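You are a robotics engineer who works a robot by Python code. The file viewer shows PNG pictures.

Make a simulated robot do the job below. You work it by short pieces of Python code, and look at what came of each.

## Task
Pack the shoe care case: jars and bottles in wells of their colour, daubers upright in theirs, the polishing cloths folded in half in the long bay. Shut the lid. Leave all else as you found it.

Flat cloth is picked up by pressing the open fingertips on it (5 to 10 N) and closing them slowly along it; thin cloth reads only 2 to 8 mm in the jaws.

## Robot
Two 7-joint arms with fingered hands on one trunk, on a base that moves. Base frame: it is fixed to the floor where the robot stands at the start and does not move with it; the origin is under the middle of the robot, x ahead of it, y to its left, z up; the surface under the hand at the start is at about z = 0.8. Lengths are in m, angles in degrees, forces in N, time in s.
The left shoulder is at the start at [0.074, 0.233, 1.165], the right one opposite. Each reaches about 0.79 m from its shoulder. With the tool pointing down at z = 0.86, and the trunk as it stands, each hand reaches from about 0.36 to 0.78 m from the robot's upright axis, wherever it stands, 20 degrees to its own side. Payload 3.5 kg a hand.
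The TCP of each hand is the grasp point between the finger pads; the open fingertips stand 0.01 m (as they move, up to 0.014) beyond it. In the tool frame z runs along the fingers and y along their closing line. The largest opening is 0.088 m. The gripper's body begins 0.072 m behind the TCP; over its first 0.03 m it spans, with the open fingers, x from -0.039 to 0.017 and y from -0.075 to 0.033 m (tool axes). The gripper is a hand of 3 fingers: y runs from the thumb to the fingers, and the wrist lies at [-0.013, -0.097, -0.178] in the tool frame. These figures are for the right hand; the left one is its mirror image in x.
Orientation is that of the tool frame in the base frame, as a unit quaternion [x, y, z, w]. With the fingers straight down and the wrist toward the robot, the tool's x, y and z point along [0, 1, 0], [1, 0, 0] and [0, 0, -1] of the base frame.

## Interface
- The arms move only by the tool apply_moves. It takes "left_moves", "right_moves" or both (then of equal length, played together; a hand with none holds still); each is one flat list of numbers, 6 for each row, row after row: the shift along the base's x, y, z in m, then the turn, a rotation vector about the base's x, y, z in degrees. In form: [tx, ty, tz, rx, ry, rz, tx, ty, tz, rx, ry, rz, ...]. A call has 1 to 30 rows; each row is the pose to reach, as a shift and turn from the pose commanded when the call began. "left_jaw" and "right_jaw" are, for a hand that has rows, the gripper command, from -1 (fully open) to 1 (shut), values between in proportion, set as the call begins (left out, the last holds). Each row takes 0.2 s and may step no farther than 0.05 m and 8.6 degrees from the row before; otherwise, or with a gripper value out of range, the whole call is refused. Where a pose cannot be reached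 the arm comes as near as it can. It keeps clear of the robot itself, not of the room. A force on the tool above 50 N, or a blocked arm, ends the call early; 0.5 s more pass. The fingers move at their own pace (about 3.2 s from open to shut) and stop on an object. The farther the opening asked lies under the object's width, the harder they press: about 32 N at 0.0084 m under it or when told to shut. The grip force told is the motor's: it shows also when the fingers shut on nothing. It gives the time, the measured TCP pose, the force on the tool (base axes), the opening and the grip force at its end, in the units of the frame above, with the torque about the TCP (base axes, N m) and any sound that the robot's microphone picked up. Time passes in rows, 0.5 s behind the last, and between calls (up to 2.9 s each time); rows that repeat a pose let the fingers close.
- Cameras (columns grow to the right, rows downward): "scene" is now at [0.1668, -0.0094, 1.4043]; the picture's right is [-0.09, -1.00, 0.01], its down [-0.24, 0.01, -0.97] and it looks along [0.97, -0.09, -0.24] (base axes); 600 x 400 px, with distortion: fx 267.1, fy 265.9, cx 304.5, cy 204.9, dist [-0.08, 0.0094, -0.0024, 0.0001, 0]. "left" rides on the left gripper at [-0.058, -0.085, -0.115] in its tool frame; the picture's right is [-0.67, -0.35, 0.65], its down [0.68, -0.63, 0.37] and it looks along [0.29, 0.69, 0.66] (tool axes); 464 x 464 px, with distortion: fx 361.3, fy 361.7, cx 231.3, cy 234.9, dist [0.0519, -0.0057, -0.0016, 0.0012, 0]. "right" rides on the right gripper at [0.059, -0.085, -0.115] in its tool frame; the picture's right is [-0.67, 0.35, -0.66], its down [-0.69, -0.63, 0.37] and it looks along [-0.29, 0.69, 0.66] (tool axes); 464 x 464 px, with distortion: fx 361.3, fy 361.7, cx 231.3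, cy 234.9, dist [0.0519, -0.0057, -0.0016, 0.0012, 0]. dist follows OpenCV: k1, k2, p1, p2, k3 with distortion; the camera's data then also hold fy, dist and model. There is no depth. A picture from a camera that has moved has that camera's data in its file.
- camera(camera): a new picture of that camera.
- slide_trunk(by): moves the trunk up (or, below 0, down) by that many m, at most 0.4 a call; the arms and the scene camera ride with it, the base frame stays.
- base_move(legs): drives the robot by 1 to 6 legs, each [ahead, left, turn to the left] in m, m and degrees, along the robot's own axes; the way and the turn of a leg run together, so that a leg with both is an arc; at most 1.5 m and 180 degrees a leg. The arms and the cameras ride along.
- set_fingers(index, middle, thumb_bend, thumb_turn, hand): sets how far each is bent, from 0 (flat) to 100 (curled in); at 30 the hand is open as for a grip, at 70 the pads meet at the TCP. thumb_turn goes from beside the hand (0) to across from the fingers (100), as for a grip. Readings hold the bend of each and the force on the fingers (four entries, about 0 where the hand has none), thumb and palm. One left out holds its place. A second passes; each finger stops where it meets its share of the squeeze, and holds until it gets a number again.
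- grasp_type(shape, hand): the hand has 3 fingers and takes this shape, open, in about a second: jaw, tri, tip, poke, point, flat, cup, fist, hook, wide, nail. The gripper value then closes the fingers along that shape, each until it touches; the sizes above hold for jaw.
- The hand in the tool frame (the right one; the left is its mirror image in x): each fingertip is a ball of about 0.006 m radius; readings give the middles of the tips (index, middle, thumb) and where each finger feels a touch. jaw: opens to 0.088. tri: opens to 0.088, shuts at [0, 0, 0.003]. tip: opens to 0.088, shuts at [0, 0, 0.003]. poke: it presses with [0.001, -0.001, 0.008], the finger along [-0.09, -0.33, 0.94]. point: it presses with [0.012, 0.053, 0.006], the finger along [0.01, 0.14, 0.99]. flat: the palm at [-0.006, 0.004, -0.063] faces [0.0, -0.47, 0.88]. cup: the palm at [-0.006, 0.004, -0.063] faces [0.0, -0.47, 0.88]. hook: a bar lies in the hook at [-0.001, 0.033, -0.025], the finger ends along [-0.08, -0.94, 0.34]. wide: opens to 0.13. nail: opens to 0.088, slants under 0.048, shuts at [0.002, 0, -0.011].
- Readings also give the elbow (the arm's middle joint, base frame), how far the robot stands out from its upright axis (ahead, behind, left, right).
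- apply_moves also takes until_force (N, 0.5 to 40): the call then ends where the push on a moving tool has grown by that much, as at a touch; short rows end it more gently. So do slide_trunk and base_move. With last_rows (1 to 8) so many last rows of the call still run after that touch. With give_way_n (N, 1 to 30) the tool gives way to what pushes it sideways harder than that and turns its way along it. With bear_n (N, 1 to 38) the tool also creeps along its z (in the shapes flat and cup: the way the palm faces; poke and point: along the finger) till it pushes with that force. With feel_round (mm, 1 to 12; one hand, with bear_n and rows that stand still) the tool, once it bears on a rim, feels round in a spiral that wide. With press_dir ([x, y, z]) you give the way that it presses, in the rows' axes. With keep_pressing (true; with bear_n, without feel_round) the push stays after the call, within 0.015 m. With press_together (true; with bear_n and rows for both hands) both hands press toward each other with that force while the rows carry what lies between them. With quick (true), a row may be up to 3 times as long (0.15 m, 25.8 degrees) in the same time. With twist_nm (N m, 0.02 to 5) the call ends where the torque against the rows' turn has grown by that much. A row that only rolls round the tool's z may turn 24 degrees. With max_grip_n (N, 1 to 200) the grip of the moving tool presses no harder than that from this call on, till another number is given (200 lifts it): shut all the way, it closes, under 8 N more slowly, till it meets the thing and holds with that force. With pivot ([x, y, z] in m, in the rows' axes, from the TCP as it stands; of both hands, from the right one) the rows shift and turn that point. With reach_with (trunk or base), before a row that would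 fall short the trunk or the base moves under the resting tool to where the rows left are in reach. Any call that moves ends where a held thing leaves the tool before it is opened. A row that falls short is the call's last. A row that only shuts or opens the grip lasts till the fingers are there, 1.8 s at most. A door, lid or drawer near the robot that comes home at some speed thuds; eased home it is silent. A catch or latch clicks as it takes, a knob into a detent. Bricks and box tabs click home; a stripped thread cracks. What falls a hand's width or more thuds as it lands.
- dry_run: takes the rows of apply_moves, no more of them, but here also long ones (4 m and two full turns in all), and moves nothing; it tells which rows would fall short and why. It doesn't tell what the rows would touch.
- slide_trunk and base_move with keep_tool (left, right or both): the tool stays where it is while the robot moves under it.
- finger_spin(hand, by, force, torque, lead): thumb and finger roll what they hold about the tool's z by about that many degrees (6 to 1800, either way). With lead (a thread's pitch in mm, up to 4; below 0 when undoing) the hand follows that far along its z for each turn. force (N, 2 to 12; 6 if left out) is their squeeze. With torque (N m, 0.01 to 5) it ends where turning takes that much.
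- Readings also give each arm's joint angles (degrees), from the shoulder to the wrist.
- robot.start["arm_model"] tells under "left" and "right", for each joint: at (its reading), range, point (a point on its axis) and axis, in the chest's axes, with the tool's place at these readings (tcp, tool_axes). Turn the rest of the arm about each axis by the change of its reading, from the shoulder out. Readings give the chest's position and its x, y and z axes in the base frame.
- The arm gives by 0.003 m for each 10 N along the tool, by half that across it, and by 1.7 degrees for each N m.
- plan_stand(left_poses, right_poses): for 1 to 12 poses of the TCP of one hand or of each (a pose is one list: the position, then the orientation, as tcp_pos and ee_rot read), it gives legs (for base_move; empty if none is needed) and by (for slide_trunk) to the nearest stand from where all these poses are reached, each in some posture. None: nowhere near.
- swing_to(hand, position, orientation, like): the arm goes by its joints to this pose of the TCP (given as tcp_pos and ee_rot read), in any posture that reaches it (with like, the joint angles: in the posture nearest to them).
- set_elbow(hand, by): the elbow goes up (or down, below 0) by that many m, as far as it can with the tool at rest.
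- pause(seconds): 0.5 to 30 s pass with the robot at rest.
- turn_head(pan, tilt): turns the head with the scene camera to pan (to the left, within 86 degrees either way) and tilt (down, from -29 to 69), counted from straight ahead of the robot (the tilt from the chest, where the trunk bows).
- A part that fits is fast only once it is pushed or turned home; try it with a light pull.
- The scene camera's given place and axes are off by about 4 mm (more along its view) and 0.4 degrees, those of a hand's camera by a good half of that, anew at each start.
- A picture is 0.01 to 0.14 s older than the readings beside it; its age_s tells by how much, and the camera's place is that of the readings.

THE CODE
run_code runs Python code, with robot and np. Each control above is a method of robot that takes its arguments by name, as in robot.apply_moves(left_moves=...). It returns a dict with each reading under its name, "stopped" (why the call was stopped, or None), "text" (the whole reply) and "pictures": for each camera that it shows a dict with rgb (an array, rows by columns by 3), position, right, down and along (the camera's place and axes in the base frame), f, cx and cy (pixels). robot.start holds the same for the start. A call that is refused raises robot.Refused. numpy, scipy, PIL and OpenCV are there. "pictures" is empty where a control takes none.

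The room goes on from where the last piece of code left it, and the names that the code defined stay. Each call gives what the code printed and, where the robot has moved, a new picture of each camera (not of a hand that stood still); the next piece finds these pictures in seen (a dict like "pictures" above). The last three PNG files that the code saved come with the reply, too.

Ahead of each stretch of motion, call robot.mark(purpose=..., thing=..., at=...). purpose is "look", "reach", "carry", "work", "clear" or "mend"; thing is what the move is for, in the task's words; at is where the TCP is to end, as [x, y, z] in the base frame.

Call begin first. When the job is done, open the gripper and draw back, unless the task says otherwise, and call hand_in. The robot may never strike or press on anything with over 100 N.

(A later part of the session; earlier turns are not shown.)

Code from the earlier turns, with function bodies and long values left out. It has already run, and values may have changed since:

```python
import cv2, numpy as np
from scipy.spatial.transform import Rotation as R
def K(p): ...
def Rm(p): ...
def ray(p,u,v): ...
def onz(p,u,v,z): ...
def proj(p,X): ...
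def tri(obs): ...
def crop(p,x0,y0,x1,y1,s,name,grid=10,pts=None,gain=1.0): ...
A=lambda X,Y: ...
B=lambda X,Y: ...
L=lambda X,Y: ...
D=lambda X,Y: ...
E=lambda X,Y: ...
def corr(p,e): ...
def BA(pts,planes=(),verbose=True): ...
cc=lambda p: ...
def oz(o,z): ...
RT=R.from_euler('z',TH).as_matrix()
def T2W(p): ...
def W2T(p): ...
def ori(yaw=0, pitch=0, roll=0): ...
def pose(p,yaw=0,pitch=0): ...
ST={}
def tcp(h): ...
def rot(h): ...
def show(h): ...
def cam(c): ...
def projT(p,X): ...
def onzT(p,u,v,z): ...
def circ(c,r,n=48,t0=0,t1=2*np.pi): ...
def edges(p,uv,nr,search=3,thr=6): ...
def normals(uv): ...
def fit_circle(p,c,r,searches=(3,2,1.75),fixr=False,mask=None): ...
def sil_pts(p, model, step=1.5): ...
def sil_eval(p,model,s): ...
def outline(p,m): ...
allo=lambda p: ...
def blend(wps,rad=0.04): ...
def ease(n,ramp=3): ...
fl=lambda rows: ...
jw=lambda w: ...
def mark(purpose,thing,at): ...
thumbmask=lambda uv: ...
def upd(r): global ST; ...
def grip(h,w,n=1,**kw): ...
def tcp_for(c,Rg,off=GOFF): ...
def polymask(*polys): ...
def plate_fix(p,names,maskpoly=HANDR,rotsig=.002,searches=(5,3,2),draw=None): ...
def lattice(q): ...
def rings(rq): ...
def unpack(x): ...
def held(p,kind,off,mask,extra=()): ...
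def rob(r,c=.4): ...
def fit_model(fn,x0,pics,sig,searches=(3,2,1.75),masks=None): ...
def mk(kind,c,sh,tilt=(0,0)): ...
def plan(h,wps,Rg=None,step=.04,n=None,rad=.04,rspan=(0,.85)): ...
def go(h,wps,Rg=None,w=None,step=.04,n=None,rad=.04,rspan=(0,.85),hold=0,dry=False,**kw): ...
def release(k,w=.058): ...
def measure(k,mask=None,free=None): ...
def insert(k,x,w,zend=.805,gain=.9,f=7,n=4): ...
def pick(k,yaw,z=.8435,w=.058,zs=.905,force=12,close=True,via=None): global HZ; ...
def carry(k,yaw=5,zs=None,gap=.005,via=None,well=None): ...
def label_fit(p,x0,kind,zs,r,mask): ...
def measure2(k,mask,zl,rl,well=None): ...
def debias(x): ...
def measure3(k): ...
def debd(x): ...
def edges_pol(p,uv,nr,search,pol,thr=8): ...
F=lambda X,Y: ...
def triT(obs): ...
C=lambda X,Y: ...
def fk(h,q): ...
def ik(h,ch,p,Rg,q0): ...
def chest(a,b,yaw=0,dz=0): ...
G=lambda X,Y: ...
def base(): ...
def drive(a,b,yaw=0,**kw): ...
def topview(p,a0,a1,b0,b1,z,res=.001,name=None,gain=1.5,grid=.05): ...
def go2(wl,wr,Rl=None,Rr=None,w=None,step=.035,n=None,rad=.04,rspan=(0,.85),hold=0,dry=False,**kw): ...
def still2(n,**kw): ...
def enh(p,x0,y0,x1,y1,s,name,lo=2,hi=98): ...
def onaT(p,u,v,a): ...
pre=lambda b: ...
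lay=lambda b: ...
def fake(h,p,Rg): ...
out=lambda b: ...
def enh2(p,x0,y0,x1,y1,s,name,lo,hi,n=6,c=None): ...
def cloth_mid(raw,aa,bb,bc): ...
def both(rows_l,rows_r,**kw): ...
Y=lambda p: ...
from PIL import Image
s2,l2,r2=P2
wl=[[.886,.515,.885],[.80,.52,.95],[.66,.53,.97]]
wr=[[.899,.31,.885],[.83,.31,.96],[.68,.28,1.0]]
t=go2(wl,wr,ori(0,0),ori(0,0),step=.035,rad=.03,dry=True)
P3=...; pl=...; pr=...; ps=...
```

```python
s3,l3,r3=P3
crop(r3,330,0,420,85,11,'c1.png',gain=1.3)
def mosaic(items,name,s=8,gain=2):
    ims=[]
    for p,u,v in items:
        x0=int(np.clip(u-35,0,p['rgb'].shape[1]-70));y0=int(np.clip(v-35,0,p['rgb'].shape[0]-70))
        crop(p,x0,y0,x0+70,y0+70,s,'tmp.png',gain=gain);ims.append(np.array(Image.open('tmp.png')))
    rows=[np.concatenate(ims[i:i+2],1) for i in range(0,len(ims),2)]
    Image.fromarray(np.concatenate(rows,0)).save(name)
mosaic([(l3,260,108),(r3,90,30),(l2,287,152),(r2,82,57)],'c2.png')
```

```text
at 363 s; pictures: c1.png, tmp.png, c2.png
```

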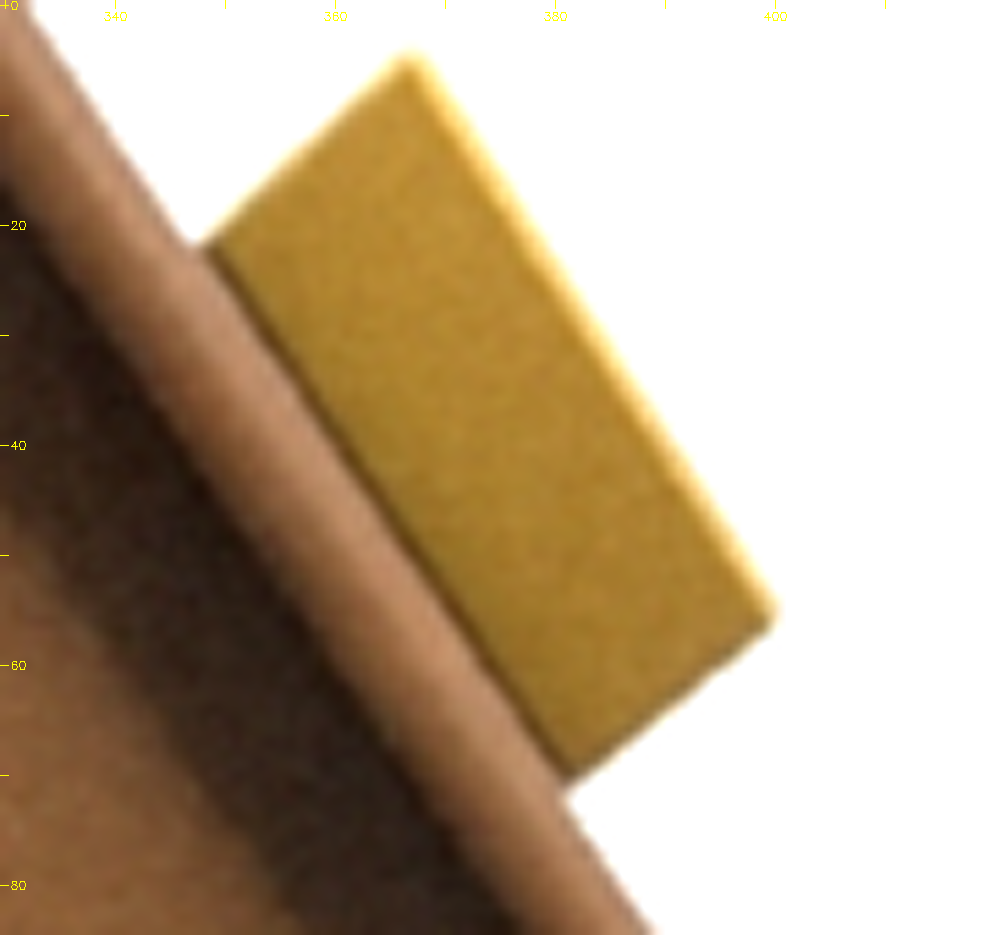

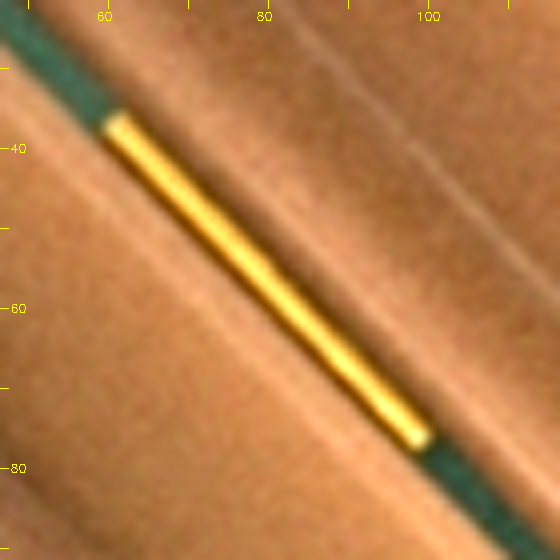

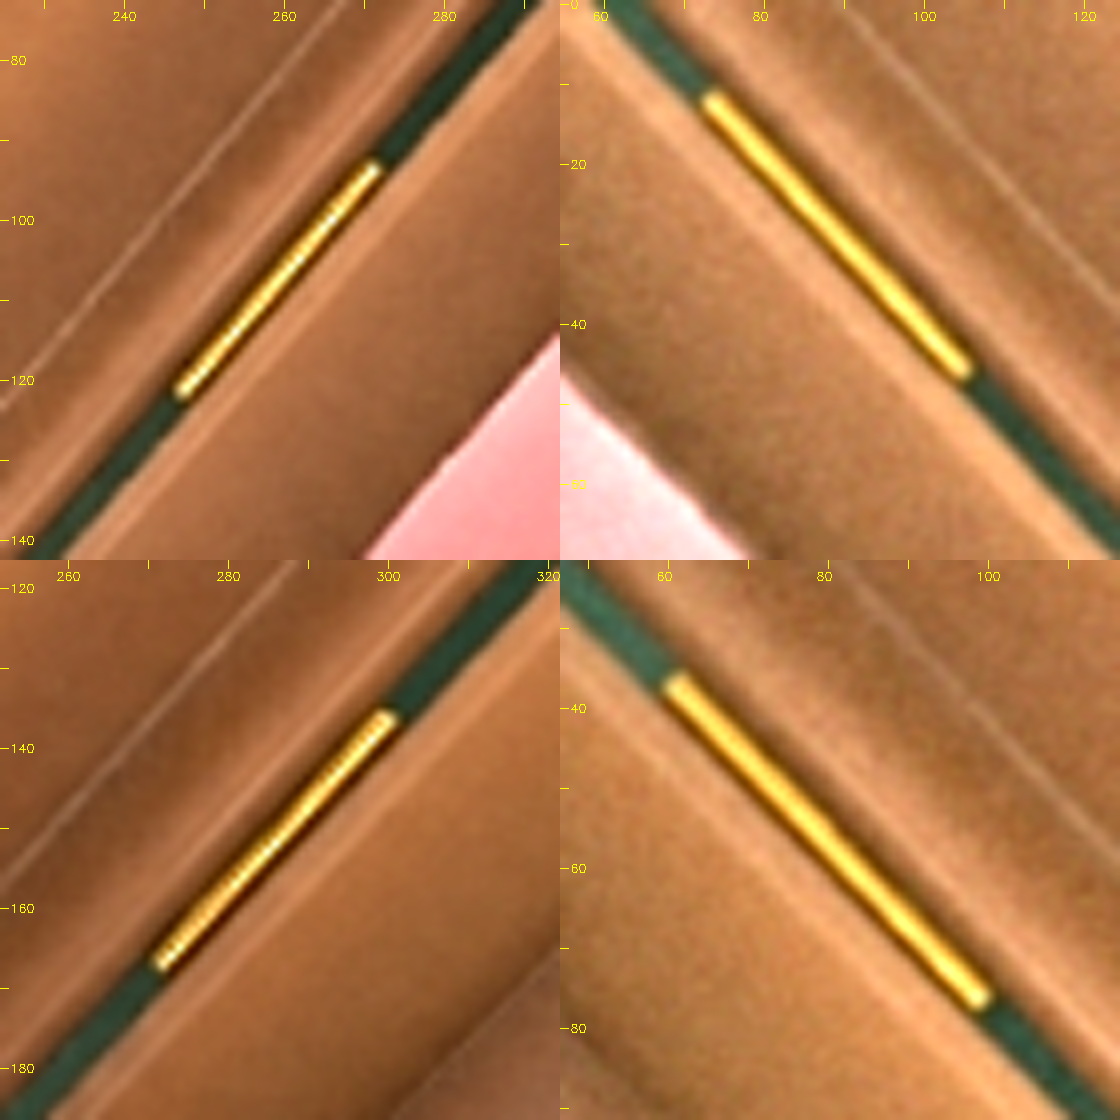

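```python
print('pin L',triT([(l3,247,122),(r3,73,11.5),(l2,271.3,167.7),(r2,60.3,36.5)]))
print('pin R',triT([(l3,271.7,93.3),(r3,105.7,46.7),(l2,300.5,136),(r2,99.8,77)]))
print('tab TL',triT([(s3,359.3,10.0),(r2,416.5,29.5),(r3,367,4.5)]))
print('tab TR',triT([(s3,386.2,10.4),(r2,454,89),(r3,400,55)]))
print('tab BL',triT([(s3,358.5,21),(r2,393,50),(r3,348.3,22)]))
print('tab BR',triT([(s3,385.5,21.3),(r2,430,106),(r3,381,71)]))
print('front wall top outer', onzT(s3,300,166,.848), onzT(s3,380,165,.848), onzT(s3,500,163,.848))
print(ST['chest position'],ST['chest axes'],ST['trunk travel left (down, up)'],ST['stands out'])
print(robot.start['stands out'] if 'stands out' in robot.start else robot.start.keys())
```

```text
pin L (array([0.9376, 0.49  , 0.8481]), [array([-0.4, -0.4]), array([-0.3,  0.7]), array([-0.9, -0.4]), array([-0.6,  0.9])])
pin R (array([0.9396, 0.4496, 0.8474]), [array([-0.4, -0.3]), array([-0.2,  0.6]), array([-0.7, -0.5]), array([-0.6,  0.8])])
tab TL (array([1.011 , 0.3015, 1.0488]), [array([-0., -0.]), array([0. , 0.4]), array([-0. , -0.1])])
tab TR (array([1.0117, 0.2447, 1.0493]), [array([-0.2, -0. ]), array([0.1, 0.3]), array([0.2, 0.3])])
tab BL (array([0.9986, 0.3022, 1.0315]), [array([ 0.1, -0.2]), array([-0.2,  0.6]), array([-0.2, -0.3])])
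tab BR (array([1.0061, 0.244 , 1.0304]), [array([-0.5, -0.2]), array([-0.2,  1.4]), array([0.5, 0.2])])
front wall top outer [0.7466 0.4253 0.848 ] [0.7502 0.2644 0.848 ] [0.7601 0.002  0.848 ]
[0.325, 0.325, 1.0375] [[0.8945, -0.3429, -0.287], [0.358, 0.9337, 0.0001], [0.268, -0.1028, 0.9579]] [-0.125, 0.33] [0.6, 0.24, 0.46, 0.48]
[0.53, 0.23, 0.46, 0.57]
at 363 s; pictures: none, as the robot has not moved
```

```python
CY=1.3  # case yaw
def Rz(d): return R.from_euler('z',d,degrees=True).as_matrix()
H0=np.array([.943,.273,.848]);TH0=105.5;NOFF=.014;RAD=.2045
def lidpt(th,rad=None,n=None):
    rad=RAD if rad is None else rad; n=NOFF if n is None else n
    t=np.radians(th);er=np.array([-np.cos(t),0,np.sin(t)]);en=np.array([np.sin(t),0,np.cos(t)])
    return H0+Rz(CY)@(rad*er+n*en)
def lidpose(th,pit,rad=None,yaw=0):
    Rw=ori(CY+yaw,pit);zT=RT.T@Rw[:,2]
    return lidpt(th,rad)-.003*zT,Rw
def dry_from(stand,poses,h='right'):
    c,hd=base();Q=Rz(hd-stand[2]);rows=[]
    for p,Rw in poses:
        p2=np.r_[c,0]+Q@(p-np.array([stand[0],stand[1],0]));R2=RT@Q@RT.T@Rw
        rows.append(np.r_[RT@(p2-tcp(h)),np.degrees(R.from_matrix(R2@rot(h).T).as_rotvec())])
    return robot.dry_run(**{h+'_moves':fl(np.array(rows))})['text']
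print(lidpt(105.5,.213),lidpt(105.5,.193),lidpt(0,.213))
for stand in ((.135,.39,30),(.14,.40,20),(.15,.40,10)):
  for p0 in (0,10,20):
    ths=np.linspace(TH0,0,12)
    pits=np.interp(ths,[0,30,80,TH0],[58,55,max(p0,10)+3,p0])
    poses=[(np.array([.93,.273,1.09]),ori(CY,p0+10)),(lidpt(TH0,.235),ori(CY,p0))]+[lidpose(t,p) for t,p in zip(ths,pits)]
    print(stand,p0,dry_from(stand,poses).split('right fingertips')[0][:420].replace('\n',' | '))
```

```text
[1.0134 0.2746 1.0495] [1.0081 0.2745 1.0302] [0.7301 0.2682 0.862 ]
(0.135, 0.39, 30) 0 right hand would fall short: row 2, 3, 9, 10, 11, 12, 13, 14 (row 2: joint 7 at its end (1 is at the shoulder); short by 0.041 m and 5.0 degrees; another posture of the arm reaches the last pose; with reach_with the robot looks for a place from which the rows are in reach) | 
(0.135, 0.39, 30) 10 right hand would fall short: row 9, 10, 11, 12, 13, 14 (row 9: joint 5 at its end (1 is at the shoulder); short by 0.032 m and 7.0 degrees; another posture of the arm reaches the last pose; with reach_with the robot looks for a place from which the rows are in reach) | 
(0.135, 0.39, 30) 20 right hand would fall short: row 8, 9, 10, 11, 12, 13, 14 (row 8: joint 5 at its end (1 is at the shoulder); short by 0.009 m and 2.0 degrees; another posture of the arm reaches the last pose; with reach_with the robot looks for a place from which the rows are in reach) | 
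(0.14, 0.4, 20) 0 right hand would fall short: row 2, 3, 9, 10, 11, 12, 13, 14 (row 2: joint 7 at its end (1 is at the shoulder); short by 0.051 m and 6.0 degrees; another posture of the arm reaches the last pose; with reach_with the robot looks for a place from which the rows are in reach) | 
(0.14, 0.4, 20) 10 right hand would fall short: row 2, 9, 10, 11, 12, 13, 14 (row 2: joint 7 at its end (1 is at the shoulder); short by 0.012 m and 1.0 degrees; another posture of the arm reaches the last pose; with reach_with the robot looks for a place from which the rows are in reach) | 
(0.14, 0.4, 20) 20 right hand would fall short: row 8, 9, 10, 11, 12, 13, 14 (row 8: joint 5 at its end (1 is at the shoulder); short by 0.016 m and 3.0 degrees; another posture of the arm reaches the last pose; with reach_with the robot looks for a place from which the rows are in reach) | 
(0.15, 0.4, 10) 0 right hand would fall short: row 2, 3, 4, 9, 10, 11, 12, 13, 14 (row 2: joint 7 at its end (1 is at the shoulder); short by 0.063 m and 7.0 degrees; another posture of the arm reaches the last pose; with reach_with the robot looks for a place from which the rows are in reach) | 
(0.15, 0.4, 10) 10 right hand would fall short: row 2, 3, 9, 10, 11, 12, 13, 14 (row 2: joint 7 at its end (1 is at the shoulder); short by 0.029 m and 3.0 degrees; another posture of the arm reaches the last pose; with reach_with the robot looks for a place from which the rows are in reach) | 
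(0.15, 0.4, 10) 20 right hand would fall short: row 8, 9, 10, 11, 12, 13, 14 (row 8: joint 5 at its end (1 is at the shoulder); short by 0.009 m and 2.0 degrees; another posture of the arm reaches the last pose; with reach_with the robot looks for a place from which the rows are in reach) |
at 363 s; pictures: scene
```

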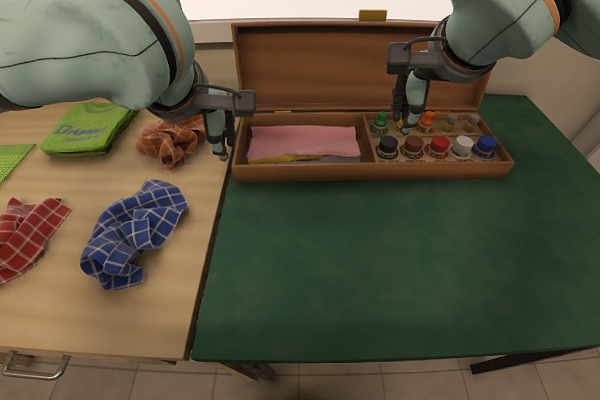

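```python
for stand in ((.135,.16,-30),(.14,.22,-25),(.145,.16,-20),(.15,.12,-10),(.14,.30,-30)):
  for p0 in (0,8,15):
    ths=np.linspace(TH0,0,12)
    pits=np.interp(ths,[0,30,80,TH0],[60,55,max(p0,10)+3,p0])
    poses=[(np.array([.93,.273,1.09]),ori(CY,p0+10)),(lidpt(TH0,.232),ori(CY,p0))]+[lidpose(t,p) for t,p in zip(ths,pits)]
    print(stand,p0,dry_from(stand,poses,'left').split('left fingertips')[0][:200].replace('\n',' | '))
```

```text
(0.135, 0.16, -30) 0 left hand would fall short: row 2, 13, 14 (row 2: the arm is stretched; short by 0.009 m and 1.0 degrees; another posture of the arm reaches the last pose; with reach_with the robot looks for a place 
(0.135, 0.16, -30) 8 left hand would fall short: row 13, 14 (row 13: joint 1, 7 at its end (1 is at the shoulder); short by 0.023 m and 1.0 degrees; another posture of the arm reaches the last pose; with reach_with the ro
(0.135, 0.16, -30) 15 left hand would fall short: row 13, 14 (row 13: joint 1, 7 at its end (1 is at the shoulder); short by 0.023 m and 1.0 degrees; another posture of the arm reaches the last pose; with reach_with the ro
(0.14, 0.22, -25) 0 left hand would fall short: row 2, 3 (row 2: the arm is stretched; short by 0.021 m and 2.0 degrees; another posture of the arm reaches the last pose; with reach_with the robot looks for a place from 
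(0.14, 0.22, -25) 8 every row is in reach | 
(0.14, 0.22, -25) 15 every row is in reach | 
(0.145, 0.16, -20) 0 left hand would fall short: row 2, 3 (row 2: the arm is stretched; short by 0.024 m and 3.0 degrees; another posture of the arm reaches the last pose; with reach_with the robot looks for a place from 
(0.145, 0.16, -20) 8 every row is in reach | 
(0.145, 0.16, -20) 15 every row is in reach | 
(0.15, 0.12, -10) 0 left hand would fall short: row 2, 3 (row 2: the arm is stretched; short by 0.045 m and 5.0 degrees; another posture of the arm reaches the last pose; with reach_with the robot looks for a place from 
(0.15, 0.12, -10) 8 left hand would fall short: row 2, 3 (row 2: the arm is stretched; short by 0.023 m and 3.0 degrees; another posture of the arm reaches the last pose; with reach_with the robot looks for a place from 
(0.15, 0.12, -10) 15 left hand would fall short: row 2 (row 2: the arm is stretched; short by 0.006 m and 1.0 degrees; another posture of the arm reaches the last pose; with reach_with the robot looks for a place from whi
(0.14, 0.3, -30) 0 left hand would fall short: row 2, 3 (row 2: the arm is stretched; short by 0.022 m and 2.0 degrees; another posture of the arm reaches the last pose; with reach_with the robot looks for a place from 
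(0.14, 0.3, -30) 8 every row is in reach | 
(0.14, 0.3, -30) 15 every row is in reach |
at 363 s; pictures: scene
```

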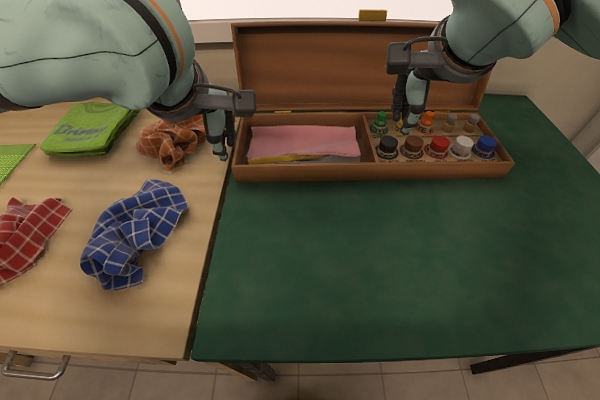

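```python
mark('reach','lid of the shoe care case (its tab)',lidpose(TH0,8)[0])
r=drive(.137,.245,-28);print(r['stopped'])
if r['stopped'] is None:
    pre=lidpose(TH0,9,.232)[0]
    wps=[[.80,.20,1.05],[.94,.265,1.095],pre]
    t=go('left',wps,ori(CY,9),step=.04,rad=.06,dry=True);print(t,pre)
    if 'every row' in t:
        r=go('left',wps,ori(CY,9),w=.02,step=.04,rad=.06);print(r['stopped'],r['left_fingertips'])
    ps=cam('scene');pl=cam('left');pr=cam('right')
    crop(pl,130,150,464,464,3,'c1.png',gain=1.5,grid=20)
```

```text
base (array([0.0962, 0.2521]), np.float64(-28.233402039695413)) [0.1802, 0.2009, -49.1]
left T [0.6174 0.0974 0.9701] rv [  0.    0.  -28.1] F [-0.  -0.4 -0.6] w 0.0168 g 0.0 ff [0.0, 0.1, 0.1, 0.0, 0.0, 0.0] q [115.4, 65.5, -75.3, 119.5, 104.0, -100.2, 113.0] elb [0.5948 0.4372 1.144 ] t 365.6
right T [ 0.5171 -0.1336  1.0001] rv [  0.1   0.1 -28.3] F [-0.3  1.5 -0.2] w 0.0175 g 0.1 ff [0.0, 0.0, 0.0, 0.1, 0.0, 0.0] q [126.6, 70.9, -86.9, 114.5, -126.0, 89.6, -132.0] elb [ 0.1865 -0.2626  1.182 ] t 365.6
None
left hand would fall short: row 13, 14, 15 (row 13: the arm is stretched; short by 0.015 m and 0.0 degrees; no clear posture reaches the last pose fro [1.018  0.2747 1.0708]
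at 366 s; pictures: scene, right, left, c1.png
```

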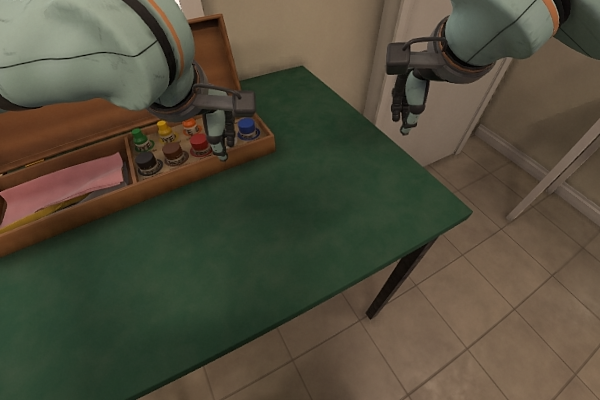

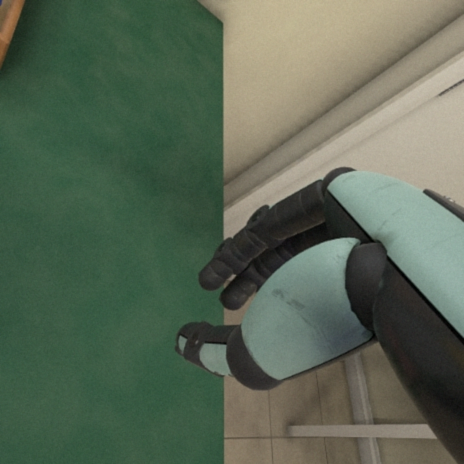

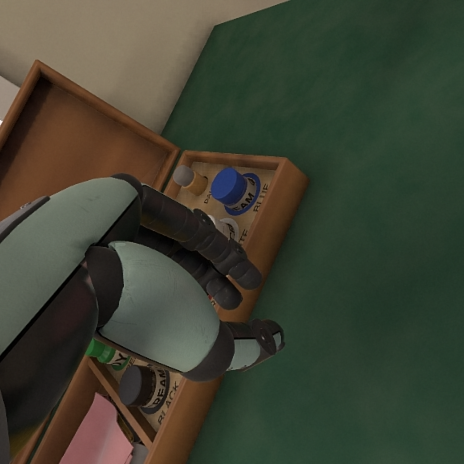

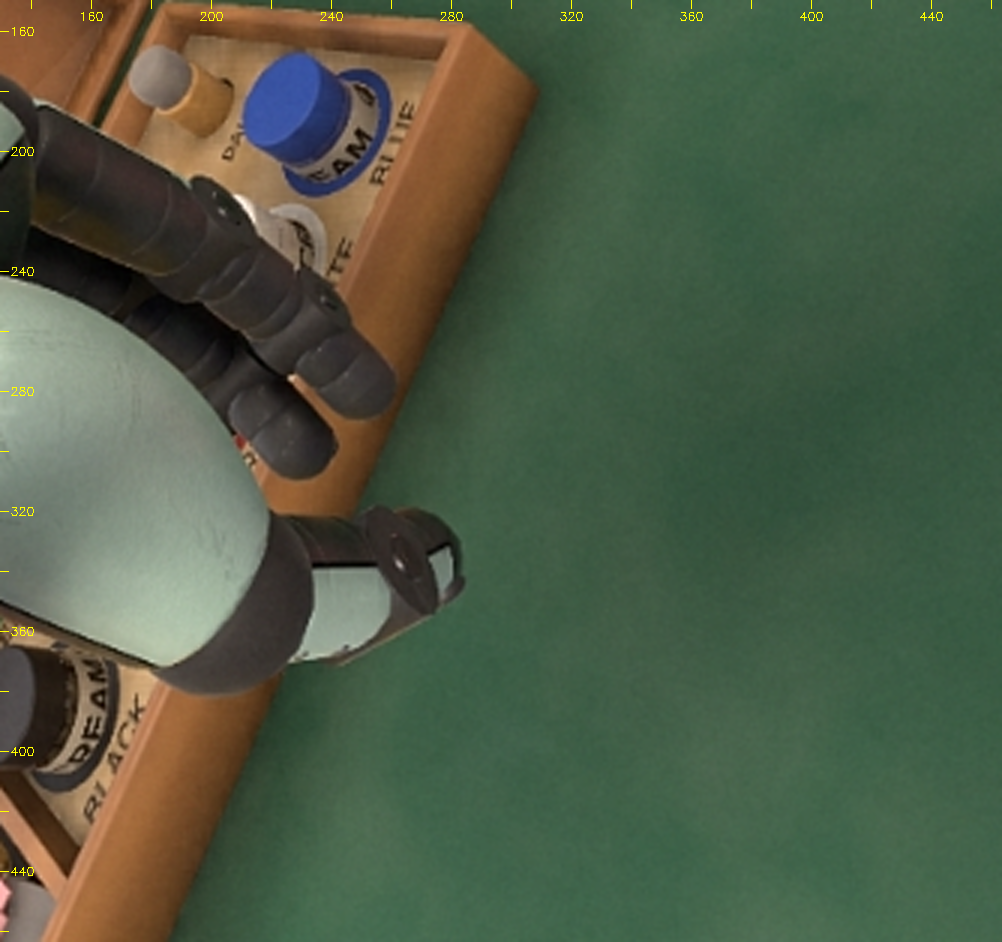

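```python
r=drive(.137,.25,base()[1]);print(r['stopped'],r['text'][:200] if r['stopped'] else '')
if r['stopped'] is None:
    pre=lidpose(TH0,9,.232)[0]
    wps=[[.80,.20,1.05],[.94,.265,1.095],pre]
    t=go('left',wps,ori(CY,9),step=.04,rad=.06,dry=True);print(t,pre)
    if 'every row' in t:
        r=go('left',wps,ori(CY,9),w=.02,step=.04,rad=.06);print(r['stopped'],r['left_fingertips'])
    ps=cam('scene');pl=cam('left');pr=cam('right')
    crop(pl,130,150,464,464,3,'c1.png',gain=1.5,grid=20)
```

```text
base (array([0.1361, 0.2489]), np.float64(-28.225321473862238)) [0.2163, 0.1836, -49.1]
left T [0.659  0.0956 0.9701] rv [  0.    0.  -28.1] F [-0.3 -0.1  0.3] w 0.0168 g 0.1 ff [0.0, 0.0, 0.0, 0.0, 0.0, 0.0] q [115.5, 65.6, -75.2, 119.7, 104.0, -100.2, 113.1] elb [0.636  0.4359 1.145 ] t 367.1
right T [ 0.5588 -0.1352  1.0001] rv [  0.1   0.1 -28.1] F [-2.6 -0.6 -0.6] w 0.0175 g 0.0 ff [0.0, 0.0, 0.1, 0.0, 0.0, 0.1] q [126.7, 70.9, -86.8, 114.6, -126.1, 89.6, -132.0] elb [ 0.2281 -0.2649  1.182 ] t 367.1
None 
every row is in reach [1.018  0.2747 1.0708]
left T [1.0181 0.2743 1.071 ] rv [ 0.1 -9.   1.2] F [0.8 0.5 0.7] w 0.0199 g 0.1 ff [0.0, 0.2, 0.1, 0.0, 0.0, 0.0] q [114.2, 56.9, -67.5, 32.1, 88.0, -83.1, 54.0] elb [0.6408 0.3927 1.137 ] t 371.0
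None [[-0.0052, 0.0151, 0.0032], [0.0098, 0.0155, 0.0027], [0.0006, -0.0162, 0.0016]]
at 371 s; pictures: scene, right, left, c1.png
```

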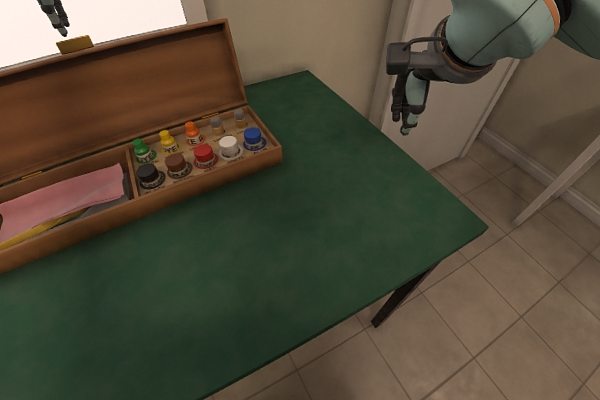

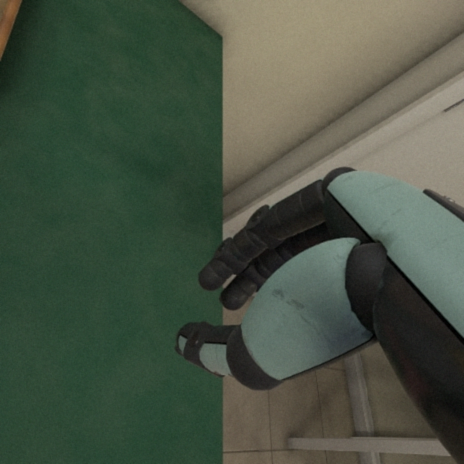

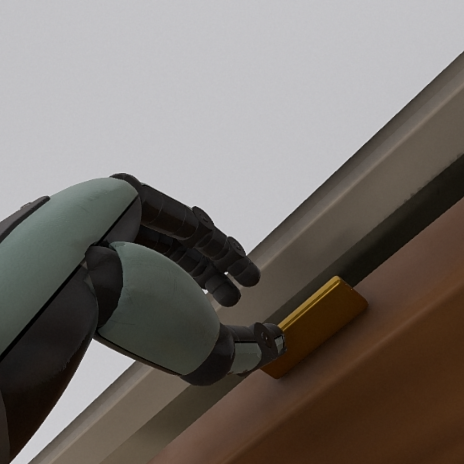

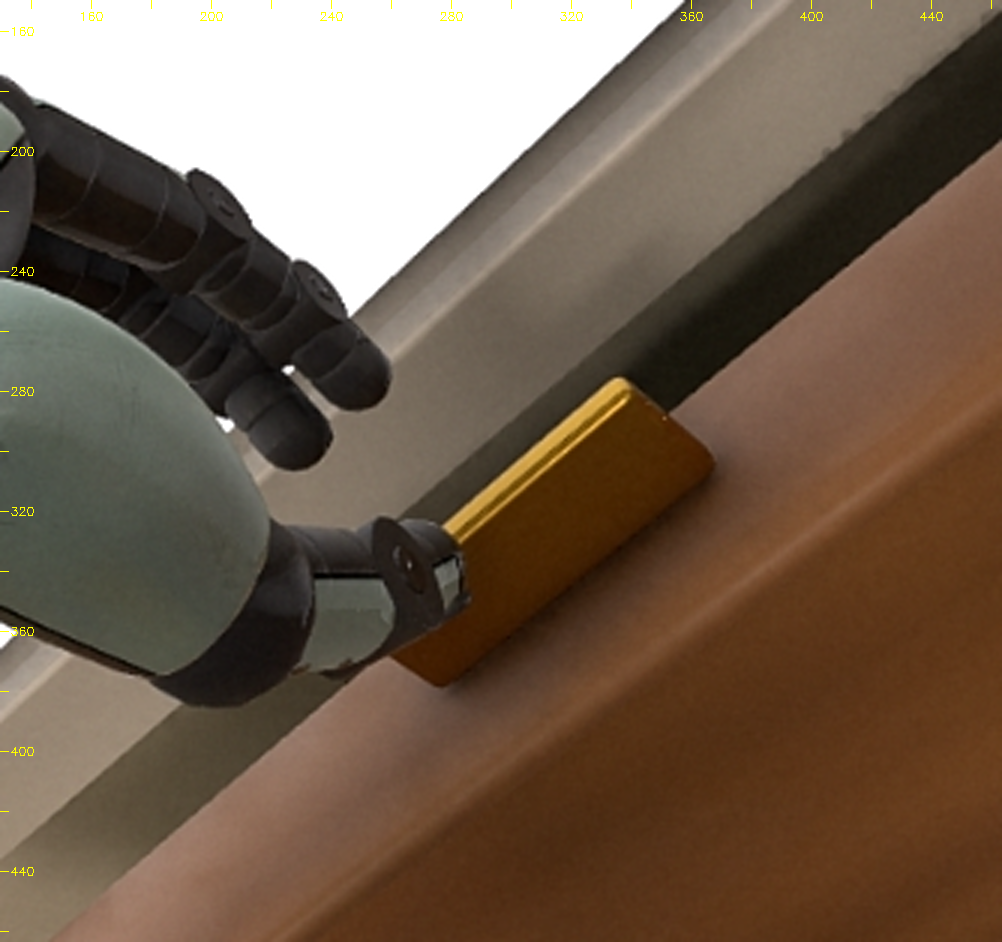

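```python
l4=pl;s4=ps
print('tab TR',triT([(r2,454,89),(r3,400,55),(l4,337.5,277.5)]))
print('tab TR + scene',triT([(s3,386.2,10.4),(r2,454,89),(r3,400,55),(l4,337.5,277.5)]))
print('tab BR',triT([(r2,430,106),(r3,381,71),(l4,368,305)]))
print('tab BL',triT([(r2,393,50),(r3,348.3,22),(l4,277,379)]))
for z in (1.048,1.05): print(onzT(l4,335.5,275.5,z),onzT(l4,340,279,z),onzT(l4,278,325,z),onzT(l4,283,330,z))
print('base',onzT(l4,368,305,1.030),onzT(l4,277,379,1.030))
print('lid back edge',onzT(l4,400,246,1.025),onzT(l4,200,414,1.025),'rim',onzT(l4,400,325,1.033),onzT(l4,240,447,1.033))
crop(ps,0,90,300,280,4,'c1.png',gain=1.7,grid=20)
```

```text
tab TR (array([1.0157, 0.2427, 1.0483]), [array([-0.4,  1.3]), array([0.4, 1.5]), array([-5.4,  1. ])])
tab TR + scene (array([1.0157, 0.2428, 1.0483]), [array([0.2, 0. ]), array([-0.5,  1.2]), array([0.3, 1.4]), array([-5.7,  1. ])])
tab BR (array([1.0089, 0.2427, 1.0296]), [array([-0.5,  1.9]), array([0.6, 1. ]), array([-5.6,  0.8])])
tab BL (array([1.0077, 0.2998, 1.0292]), [array([-0.8,  2. ]), array([0.4, 1.5]), array([-5.1,  0.5])])
[1.016  0.2408 1.048 ] [1.013  0.2401 1.048 ] [1.0152 0.2756 1.048 ] [1.0113 0.2743 1.048 ]
[1.0143 0.2404 1.05  ] [1.0115 0.2396 1.05  ] [1.0136 0.2746 1.05  ] [1.0097 0.2733 1.05  ]
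base [1.0072 0.2404 1.03  ] [1.0057 0.2966 1.03  ]
lid back edge [1.0245 0.2138 1.025 ] [1.0213 0.355  1.025 ] rim [0.9902 0.2344 1.033 ] [0.9884 0.3257 1.033 ]
at 371 s; pictures: c1.png
```

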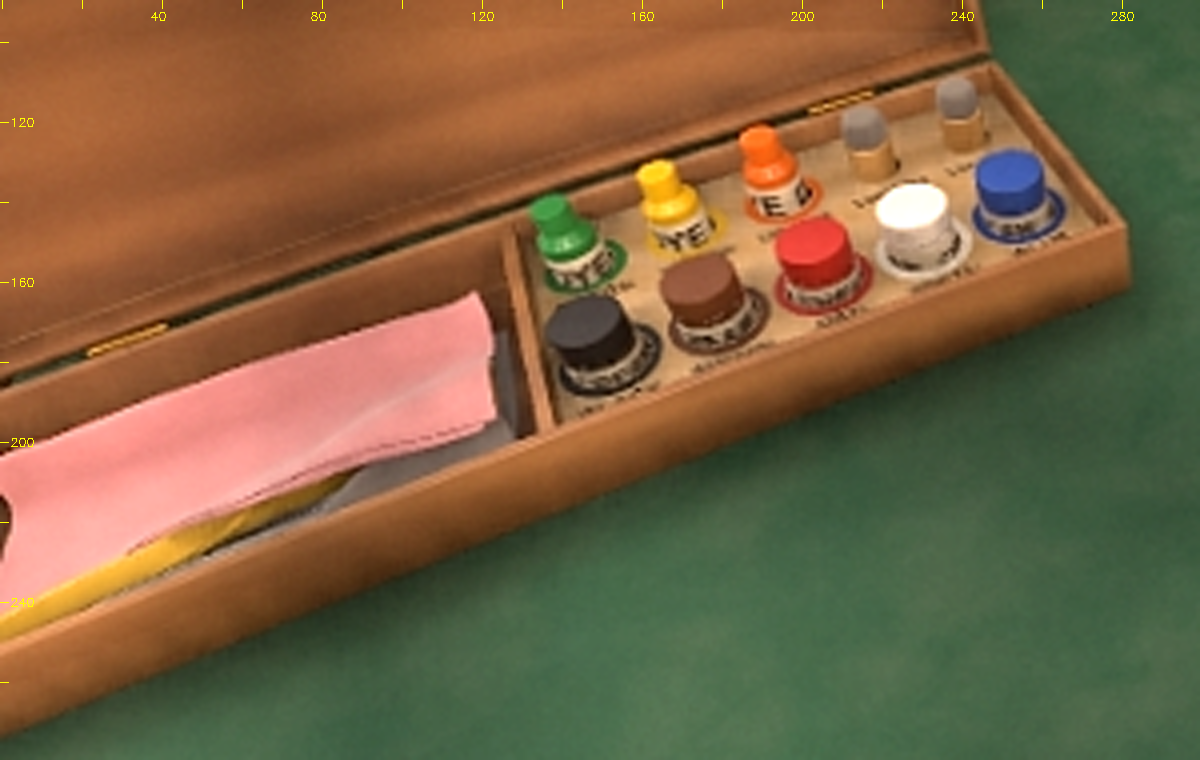

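```python
crop(ps,85,150,145,215,14,'c2.png',gain=2.3,grid=20)
H0=np.array([.943,.270,.848])
g,Rg=lidpose(TH0,8,.2055)
mark('reach','lid of the shoe care case (its tab)',g)
r=go('left',[g],Rg,w=.013,step=.008);print(r['stopped'],r['left_fingertips'],g)
if r['stopped'] is None:
    r=upd(robot.apply_moves(left_moves=[0.]*6,left_jaw=1,max_grip_n=10));show('left');print(r['left_fingertips'],r['stopped'])
pl=cam('left');crop(pl,190,220,360,390,6,'c1.png',gain=1.8)
```

```text
left T [1.01   0.2721 1.0443] rv [ 0.  -8.2  1.7] F [ 1.1  0.3 -0.5] w 0.0109 g 0.0 ff [0.4, 0.3, 0.1, 0.1, 0.1, 0.0] q [110.0, 61.2, -67.7, 43.0, 87.9, -84.1, 61.6] elb [0.6441 0.4176 1.122 ] t 372.7
None [[-0.0042, 0.0128, 0.0038], [0.008, 0.0133, 0.0035], [0.0001, -0.0139, 0.0023]] [1.011  0.2715 1.0453]
left T [1.0103 0.2718 1.0443] rv [ 0.  -8.2  1.6] F [ 0.8 -0.3 -0.7] w 0.0047 g 9.8 ff [4.3, 4.7, 0.0, 0.0, 8.2, 0.0] q [110.0, 61.1, -67.6, 42.7, 87.9, -84.1, 61.4] elb [0.6445 0.4166 1.122 ] t 373.7
[[-0.0052, 0.009, 0.0011], [0.0105, 0.0091, 0.0034], [0.0003, -0.0059, 0.0019]] None
at 374 s; pictures: scene, left, c2.png, c1.png
```

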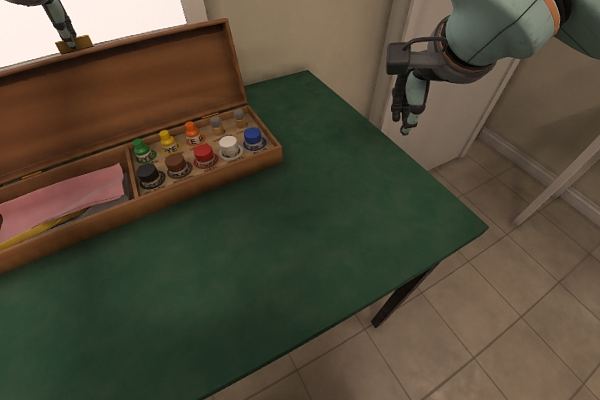

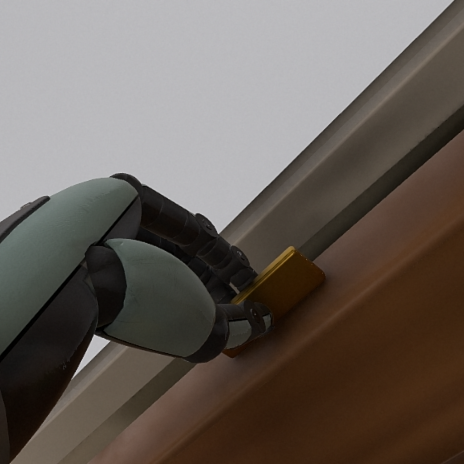

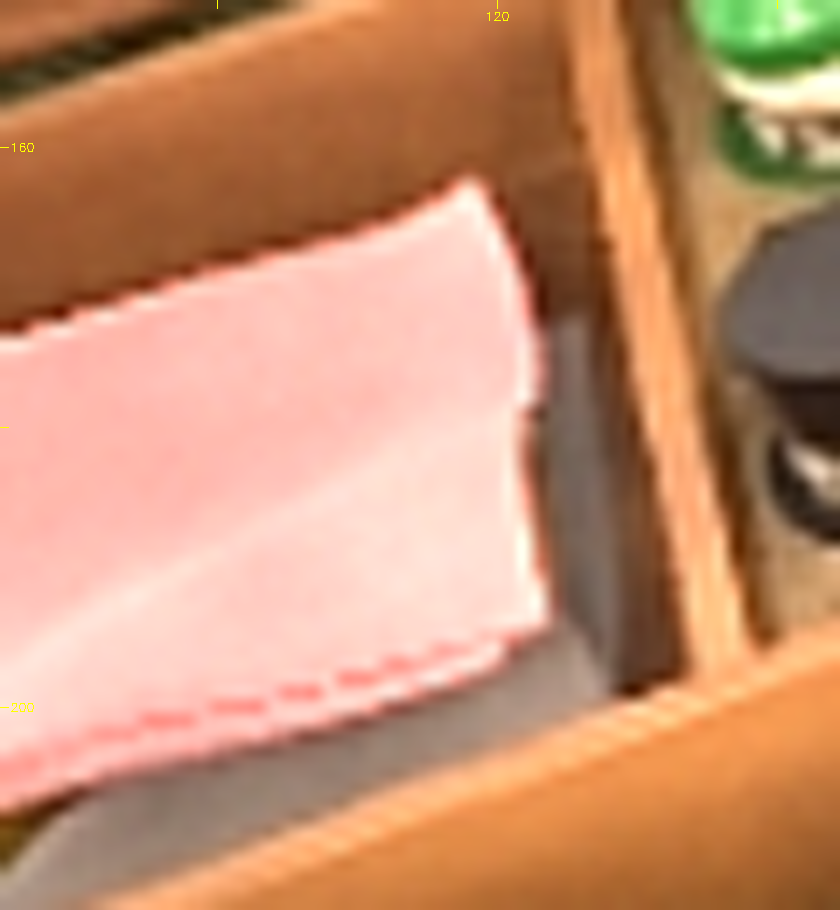

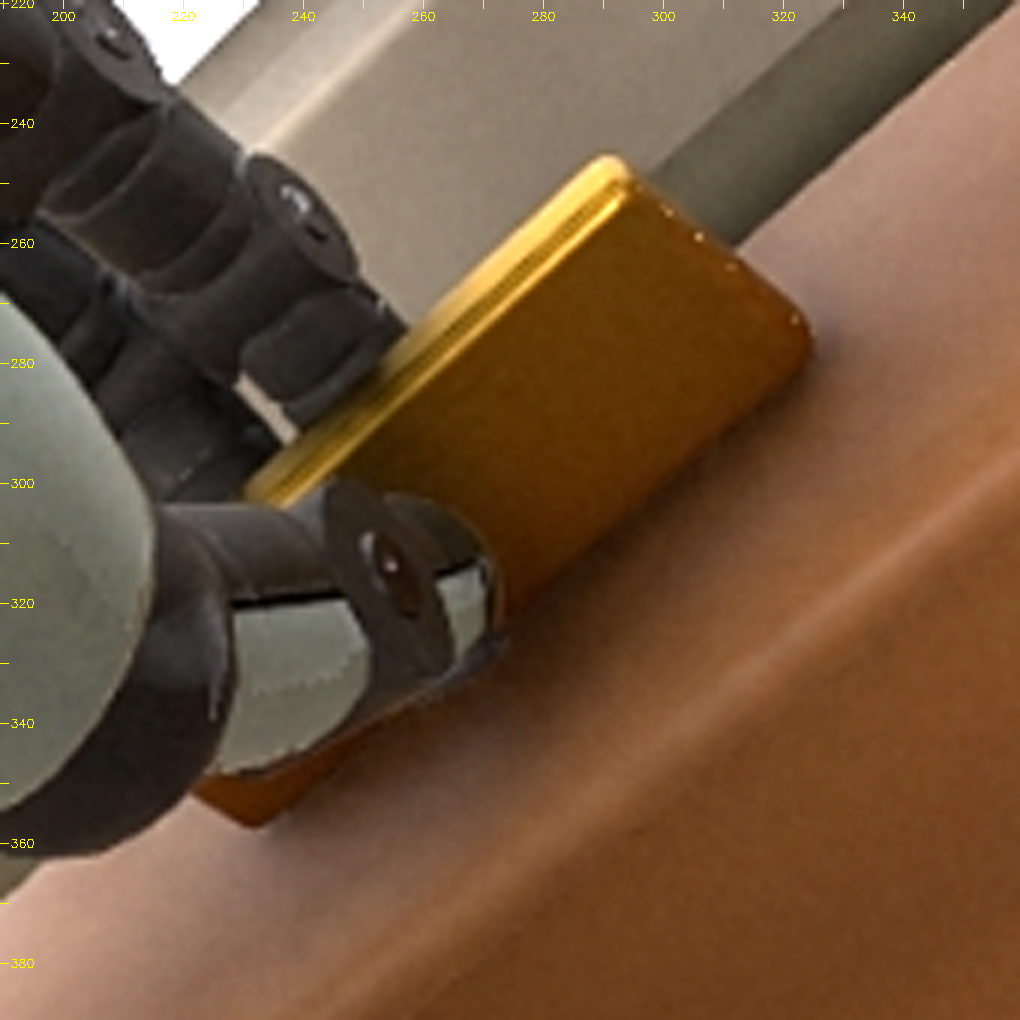

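```python
OFF=np.array([0,.0015,.0025])
def pinch_now():
    p=tcp('left')+RT.T@rot('left')@OFF
    return p
pn=Rz(-CY)@(pinch_now()-H0);t=np.radians(TH0)
rad0=pn@np.array([-np.cos(t),0,np.sin(t)]);n0=pn@np.array([np.sin(t),0,np.cos(t)]);print(rad0,n0,pn[1])
H0=H0+Rz(CY)@np.array([0,pn[1],0]);NOFF=n0
def pitch_of(th): return float(np.interp(th,[0,15,35,60,82,TH0],[60,58,50,31,14,8.2]))
def arc_rows(th_a,th_b,n,rad):
    rows=[];p0=tcp('left');R_=rot('left')
    for u in ease(n):
        th=th_a+(th_b-th_a)*u;Rw=ori(CY+.2,pitch_of(th))
        p=lidpt(th,rad(th) if callable(rad) else rad)-RT.T@Rw@OFF
        rows.append(np.r_[RT@(p-p0),np.degrees(R.from_matrix(Rw@R_.T).as_rotvec())])
    return np.array(rows)
rows=arc_rows(TH0,80,9,rad0);print(np.round(rows,4))
mark('work','shut the lid',lidpt(0,rad0))
s_before=cam('scene')
r=upd(robot.apply_moves(left_moves=fl(rows)));show('left');print(r['left_fingertips'],r['stopped'])
ps=cam('scene');pl=cam('left');crop(pl,190,220,360,390,6,'c1.png',gain=1.8)
def shift_px(a,b,box):
    x0,y0,x1,y1=box
    A=cv2.cvtColor(a['rgb'],cv2.COLOR_RGB2GRAY)[y0:y1,x0:x1].astype(np.float32);B=cv2.cvtColor(b['rgb'],cv2.COLOR_RGB2GRAY)[y0:y1,x0:x1].astype(np.float32)
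    return cv2.phaseCorrelate(A,B,cv2.createHanningWindow(A.shape[::-1],cv2.CV_32F))
print('case',shift_px(s_before,ps,(200,130,300,195)),'table',shift_px(s_before,ps,(420,190,510,280)))
```

```text
0.2054663264292321 0.01479114294451715 0.0002894086738156858
[[-0.0039  0.0014  0.0014 -0.0211 -0.2695 -0.0625]
 [-0.0119  0.0043  0.004  -0.223  -0.8406 -0.0622]
 [-0.024   0.0086  0.0072 -0.5259 -1.6974 -0.0616]
 [-0.0384  0.0137  0.0099 -0.8792 -2.6969 -0.0609]
 [-0.0529  0.0189  0.0114 -1.2326 -3.6965 -0.0603]
 [-0.0658  0.0236  0.0118 -1.5467 -4.5849 -0.0597]
 [-0.0755  0.027   0.0115 -1.7822 -5.2513 -0.0593]
 [-0.082   0.0294  0.011  -2.1225 -6.2139 -0.0586]
 [-0.0852  0.0305  0.0106 -2.3684 -6.9093 -0.0581]]
left T [0.9192 0.2696 1.0542] rv [  0.5 -15.5   1.1] F [ 2.4 -0.8 -2. ] w 0.0047 g 9.9 ff [3.0, 5.0, 0.0, 0.0, 7.8, 0.0] q [108.9, 80.1, -71.2, 87.4, 86.2, -93.0, 90.8] elb [0.6184 0.5126 1.133 ] t 375.8
[[-0.0032, 0.0092, 0.0023], [0.0093, 0.0079, 0.0028], [0.0004, -0.0056, 0.0023]] None
case ((0.1258185227009747, 0.2491482441057542), 0.9479988320668539) table ((-0.1518357345981869, 0.06340398714790751), 1.119646540630011)
at 376 s; pictures: scene, left, c1.png
```

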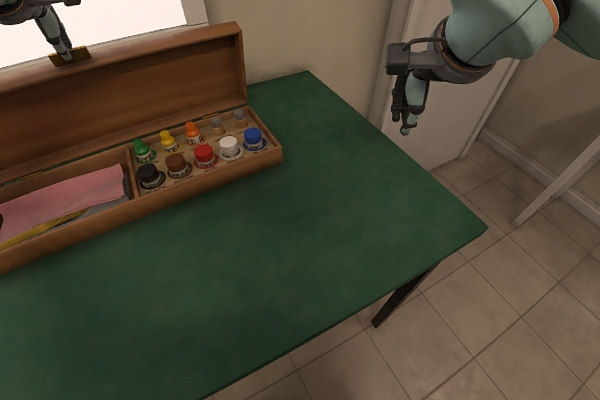

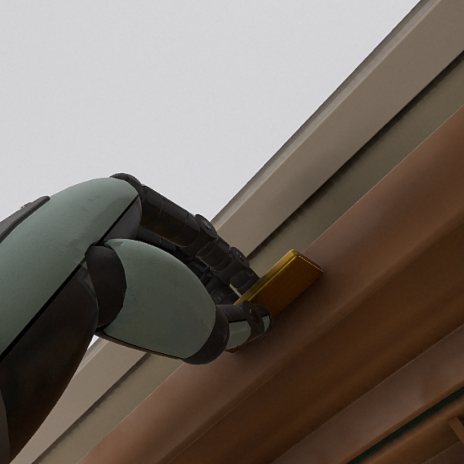

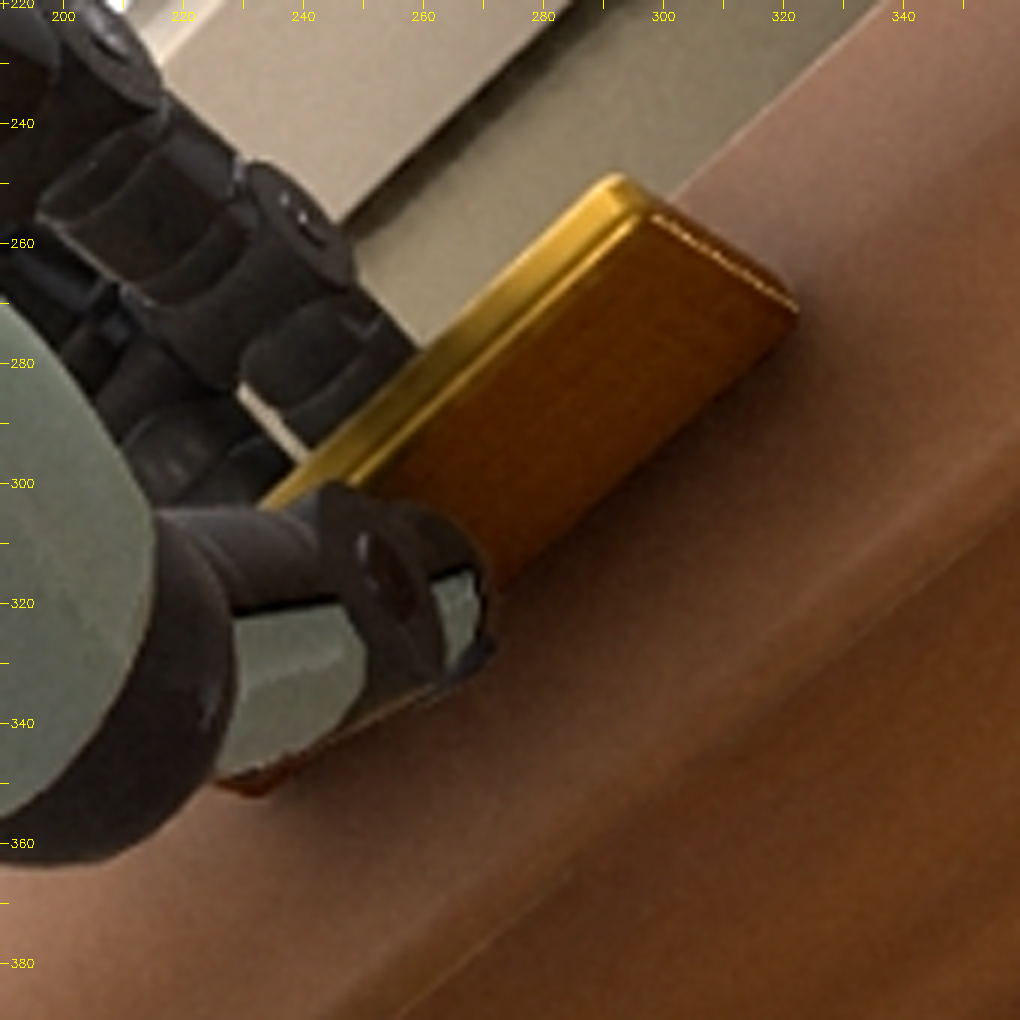

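```python
def pitch_of(th): return float(np.interp(th,[0,15,35,60,82,TH0],[57,56,49,31,14,8.2]))
rows=arc_rows(80,7,17,lambda th:np.interp(th,[0,80],[.205,rad0]))
t=robot.dry_run(left_moves=fl(rows))['text'];print(t[:100])
if 'every row' in t:
    r=upd(robot.apply_moves(left_moves=fl(rows)));show('left');print(r['left_fingertips'],r['stopped'])
    ps=cam('scene');pl=cam('left');crop(pl,190,220,360,390,6,'c1.png',gain=1.8)
    print('case',shift_px(s_before,ps,(235,150,300,195)))
```

```text
every row is in reach
left fingertips at the last pose, as now bent (base frame): [[0.791, -0.023, 0
left T [0.7377 0.2658 0.8894] rv [  0.6 -56.9   1.6] F [ 6.2 -0.9  0.9] w 0.0047 g 10.2 ff [2.4, 7.8, 0.0, 0.0, 11.2, 0.0] q [64.1, 72.7, -73.4, 139.9, 37.5, -152.7, 165.1] elb [0.6139 0.5409 0.978 ] t 379.6
[[-0.0038, 0.0081, 0.0021], [0.0102, 0.0093, 0.0039], [0.0003, -0.0079, 0.0028]] None
case ((0.15884480819803315, 0.6957358489684466), 0.8121522438378982)
at 380 s; pictures: scene, left, c1.png
```

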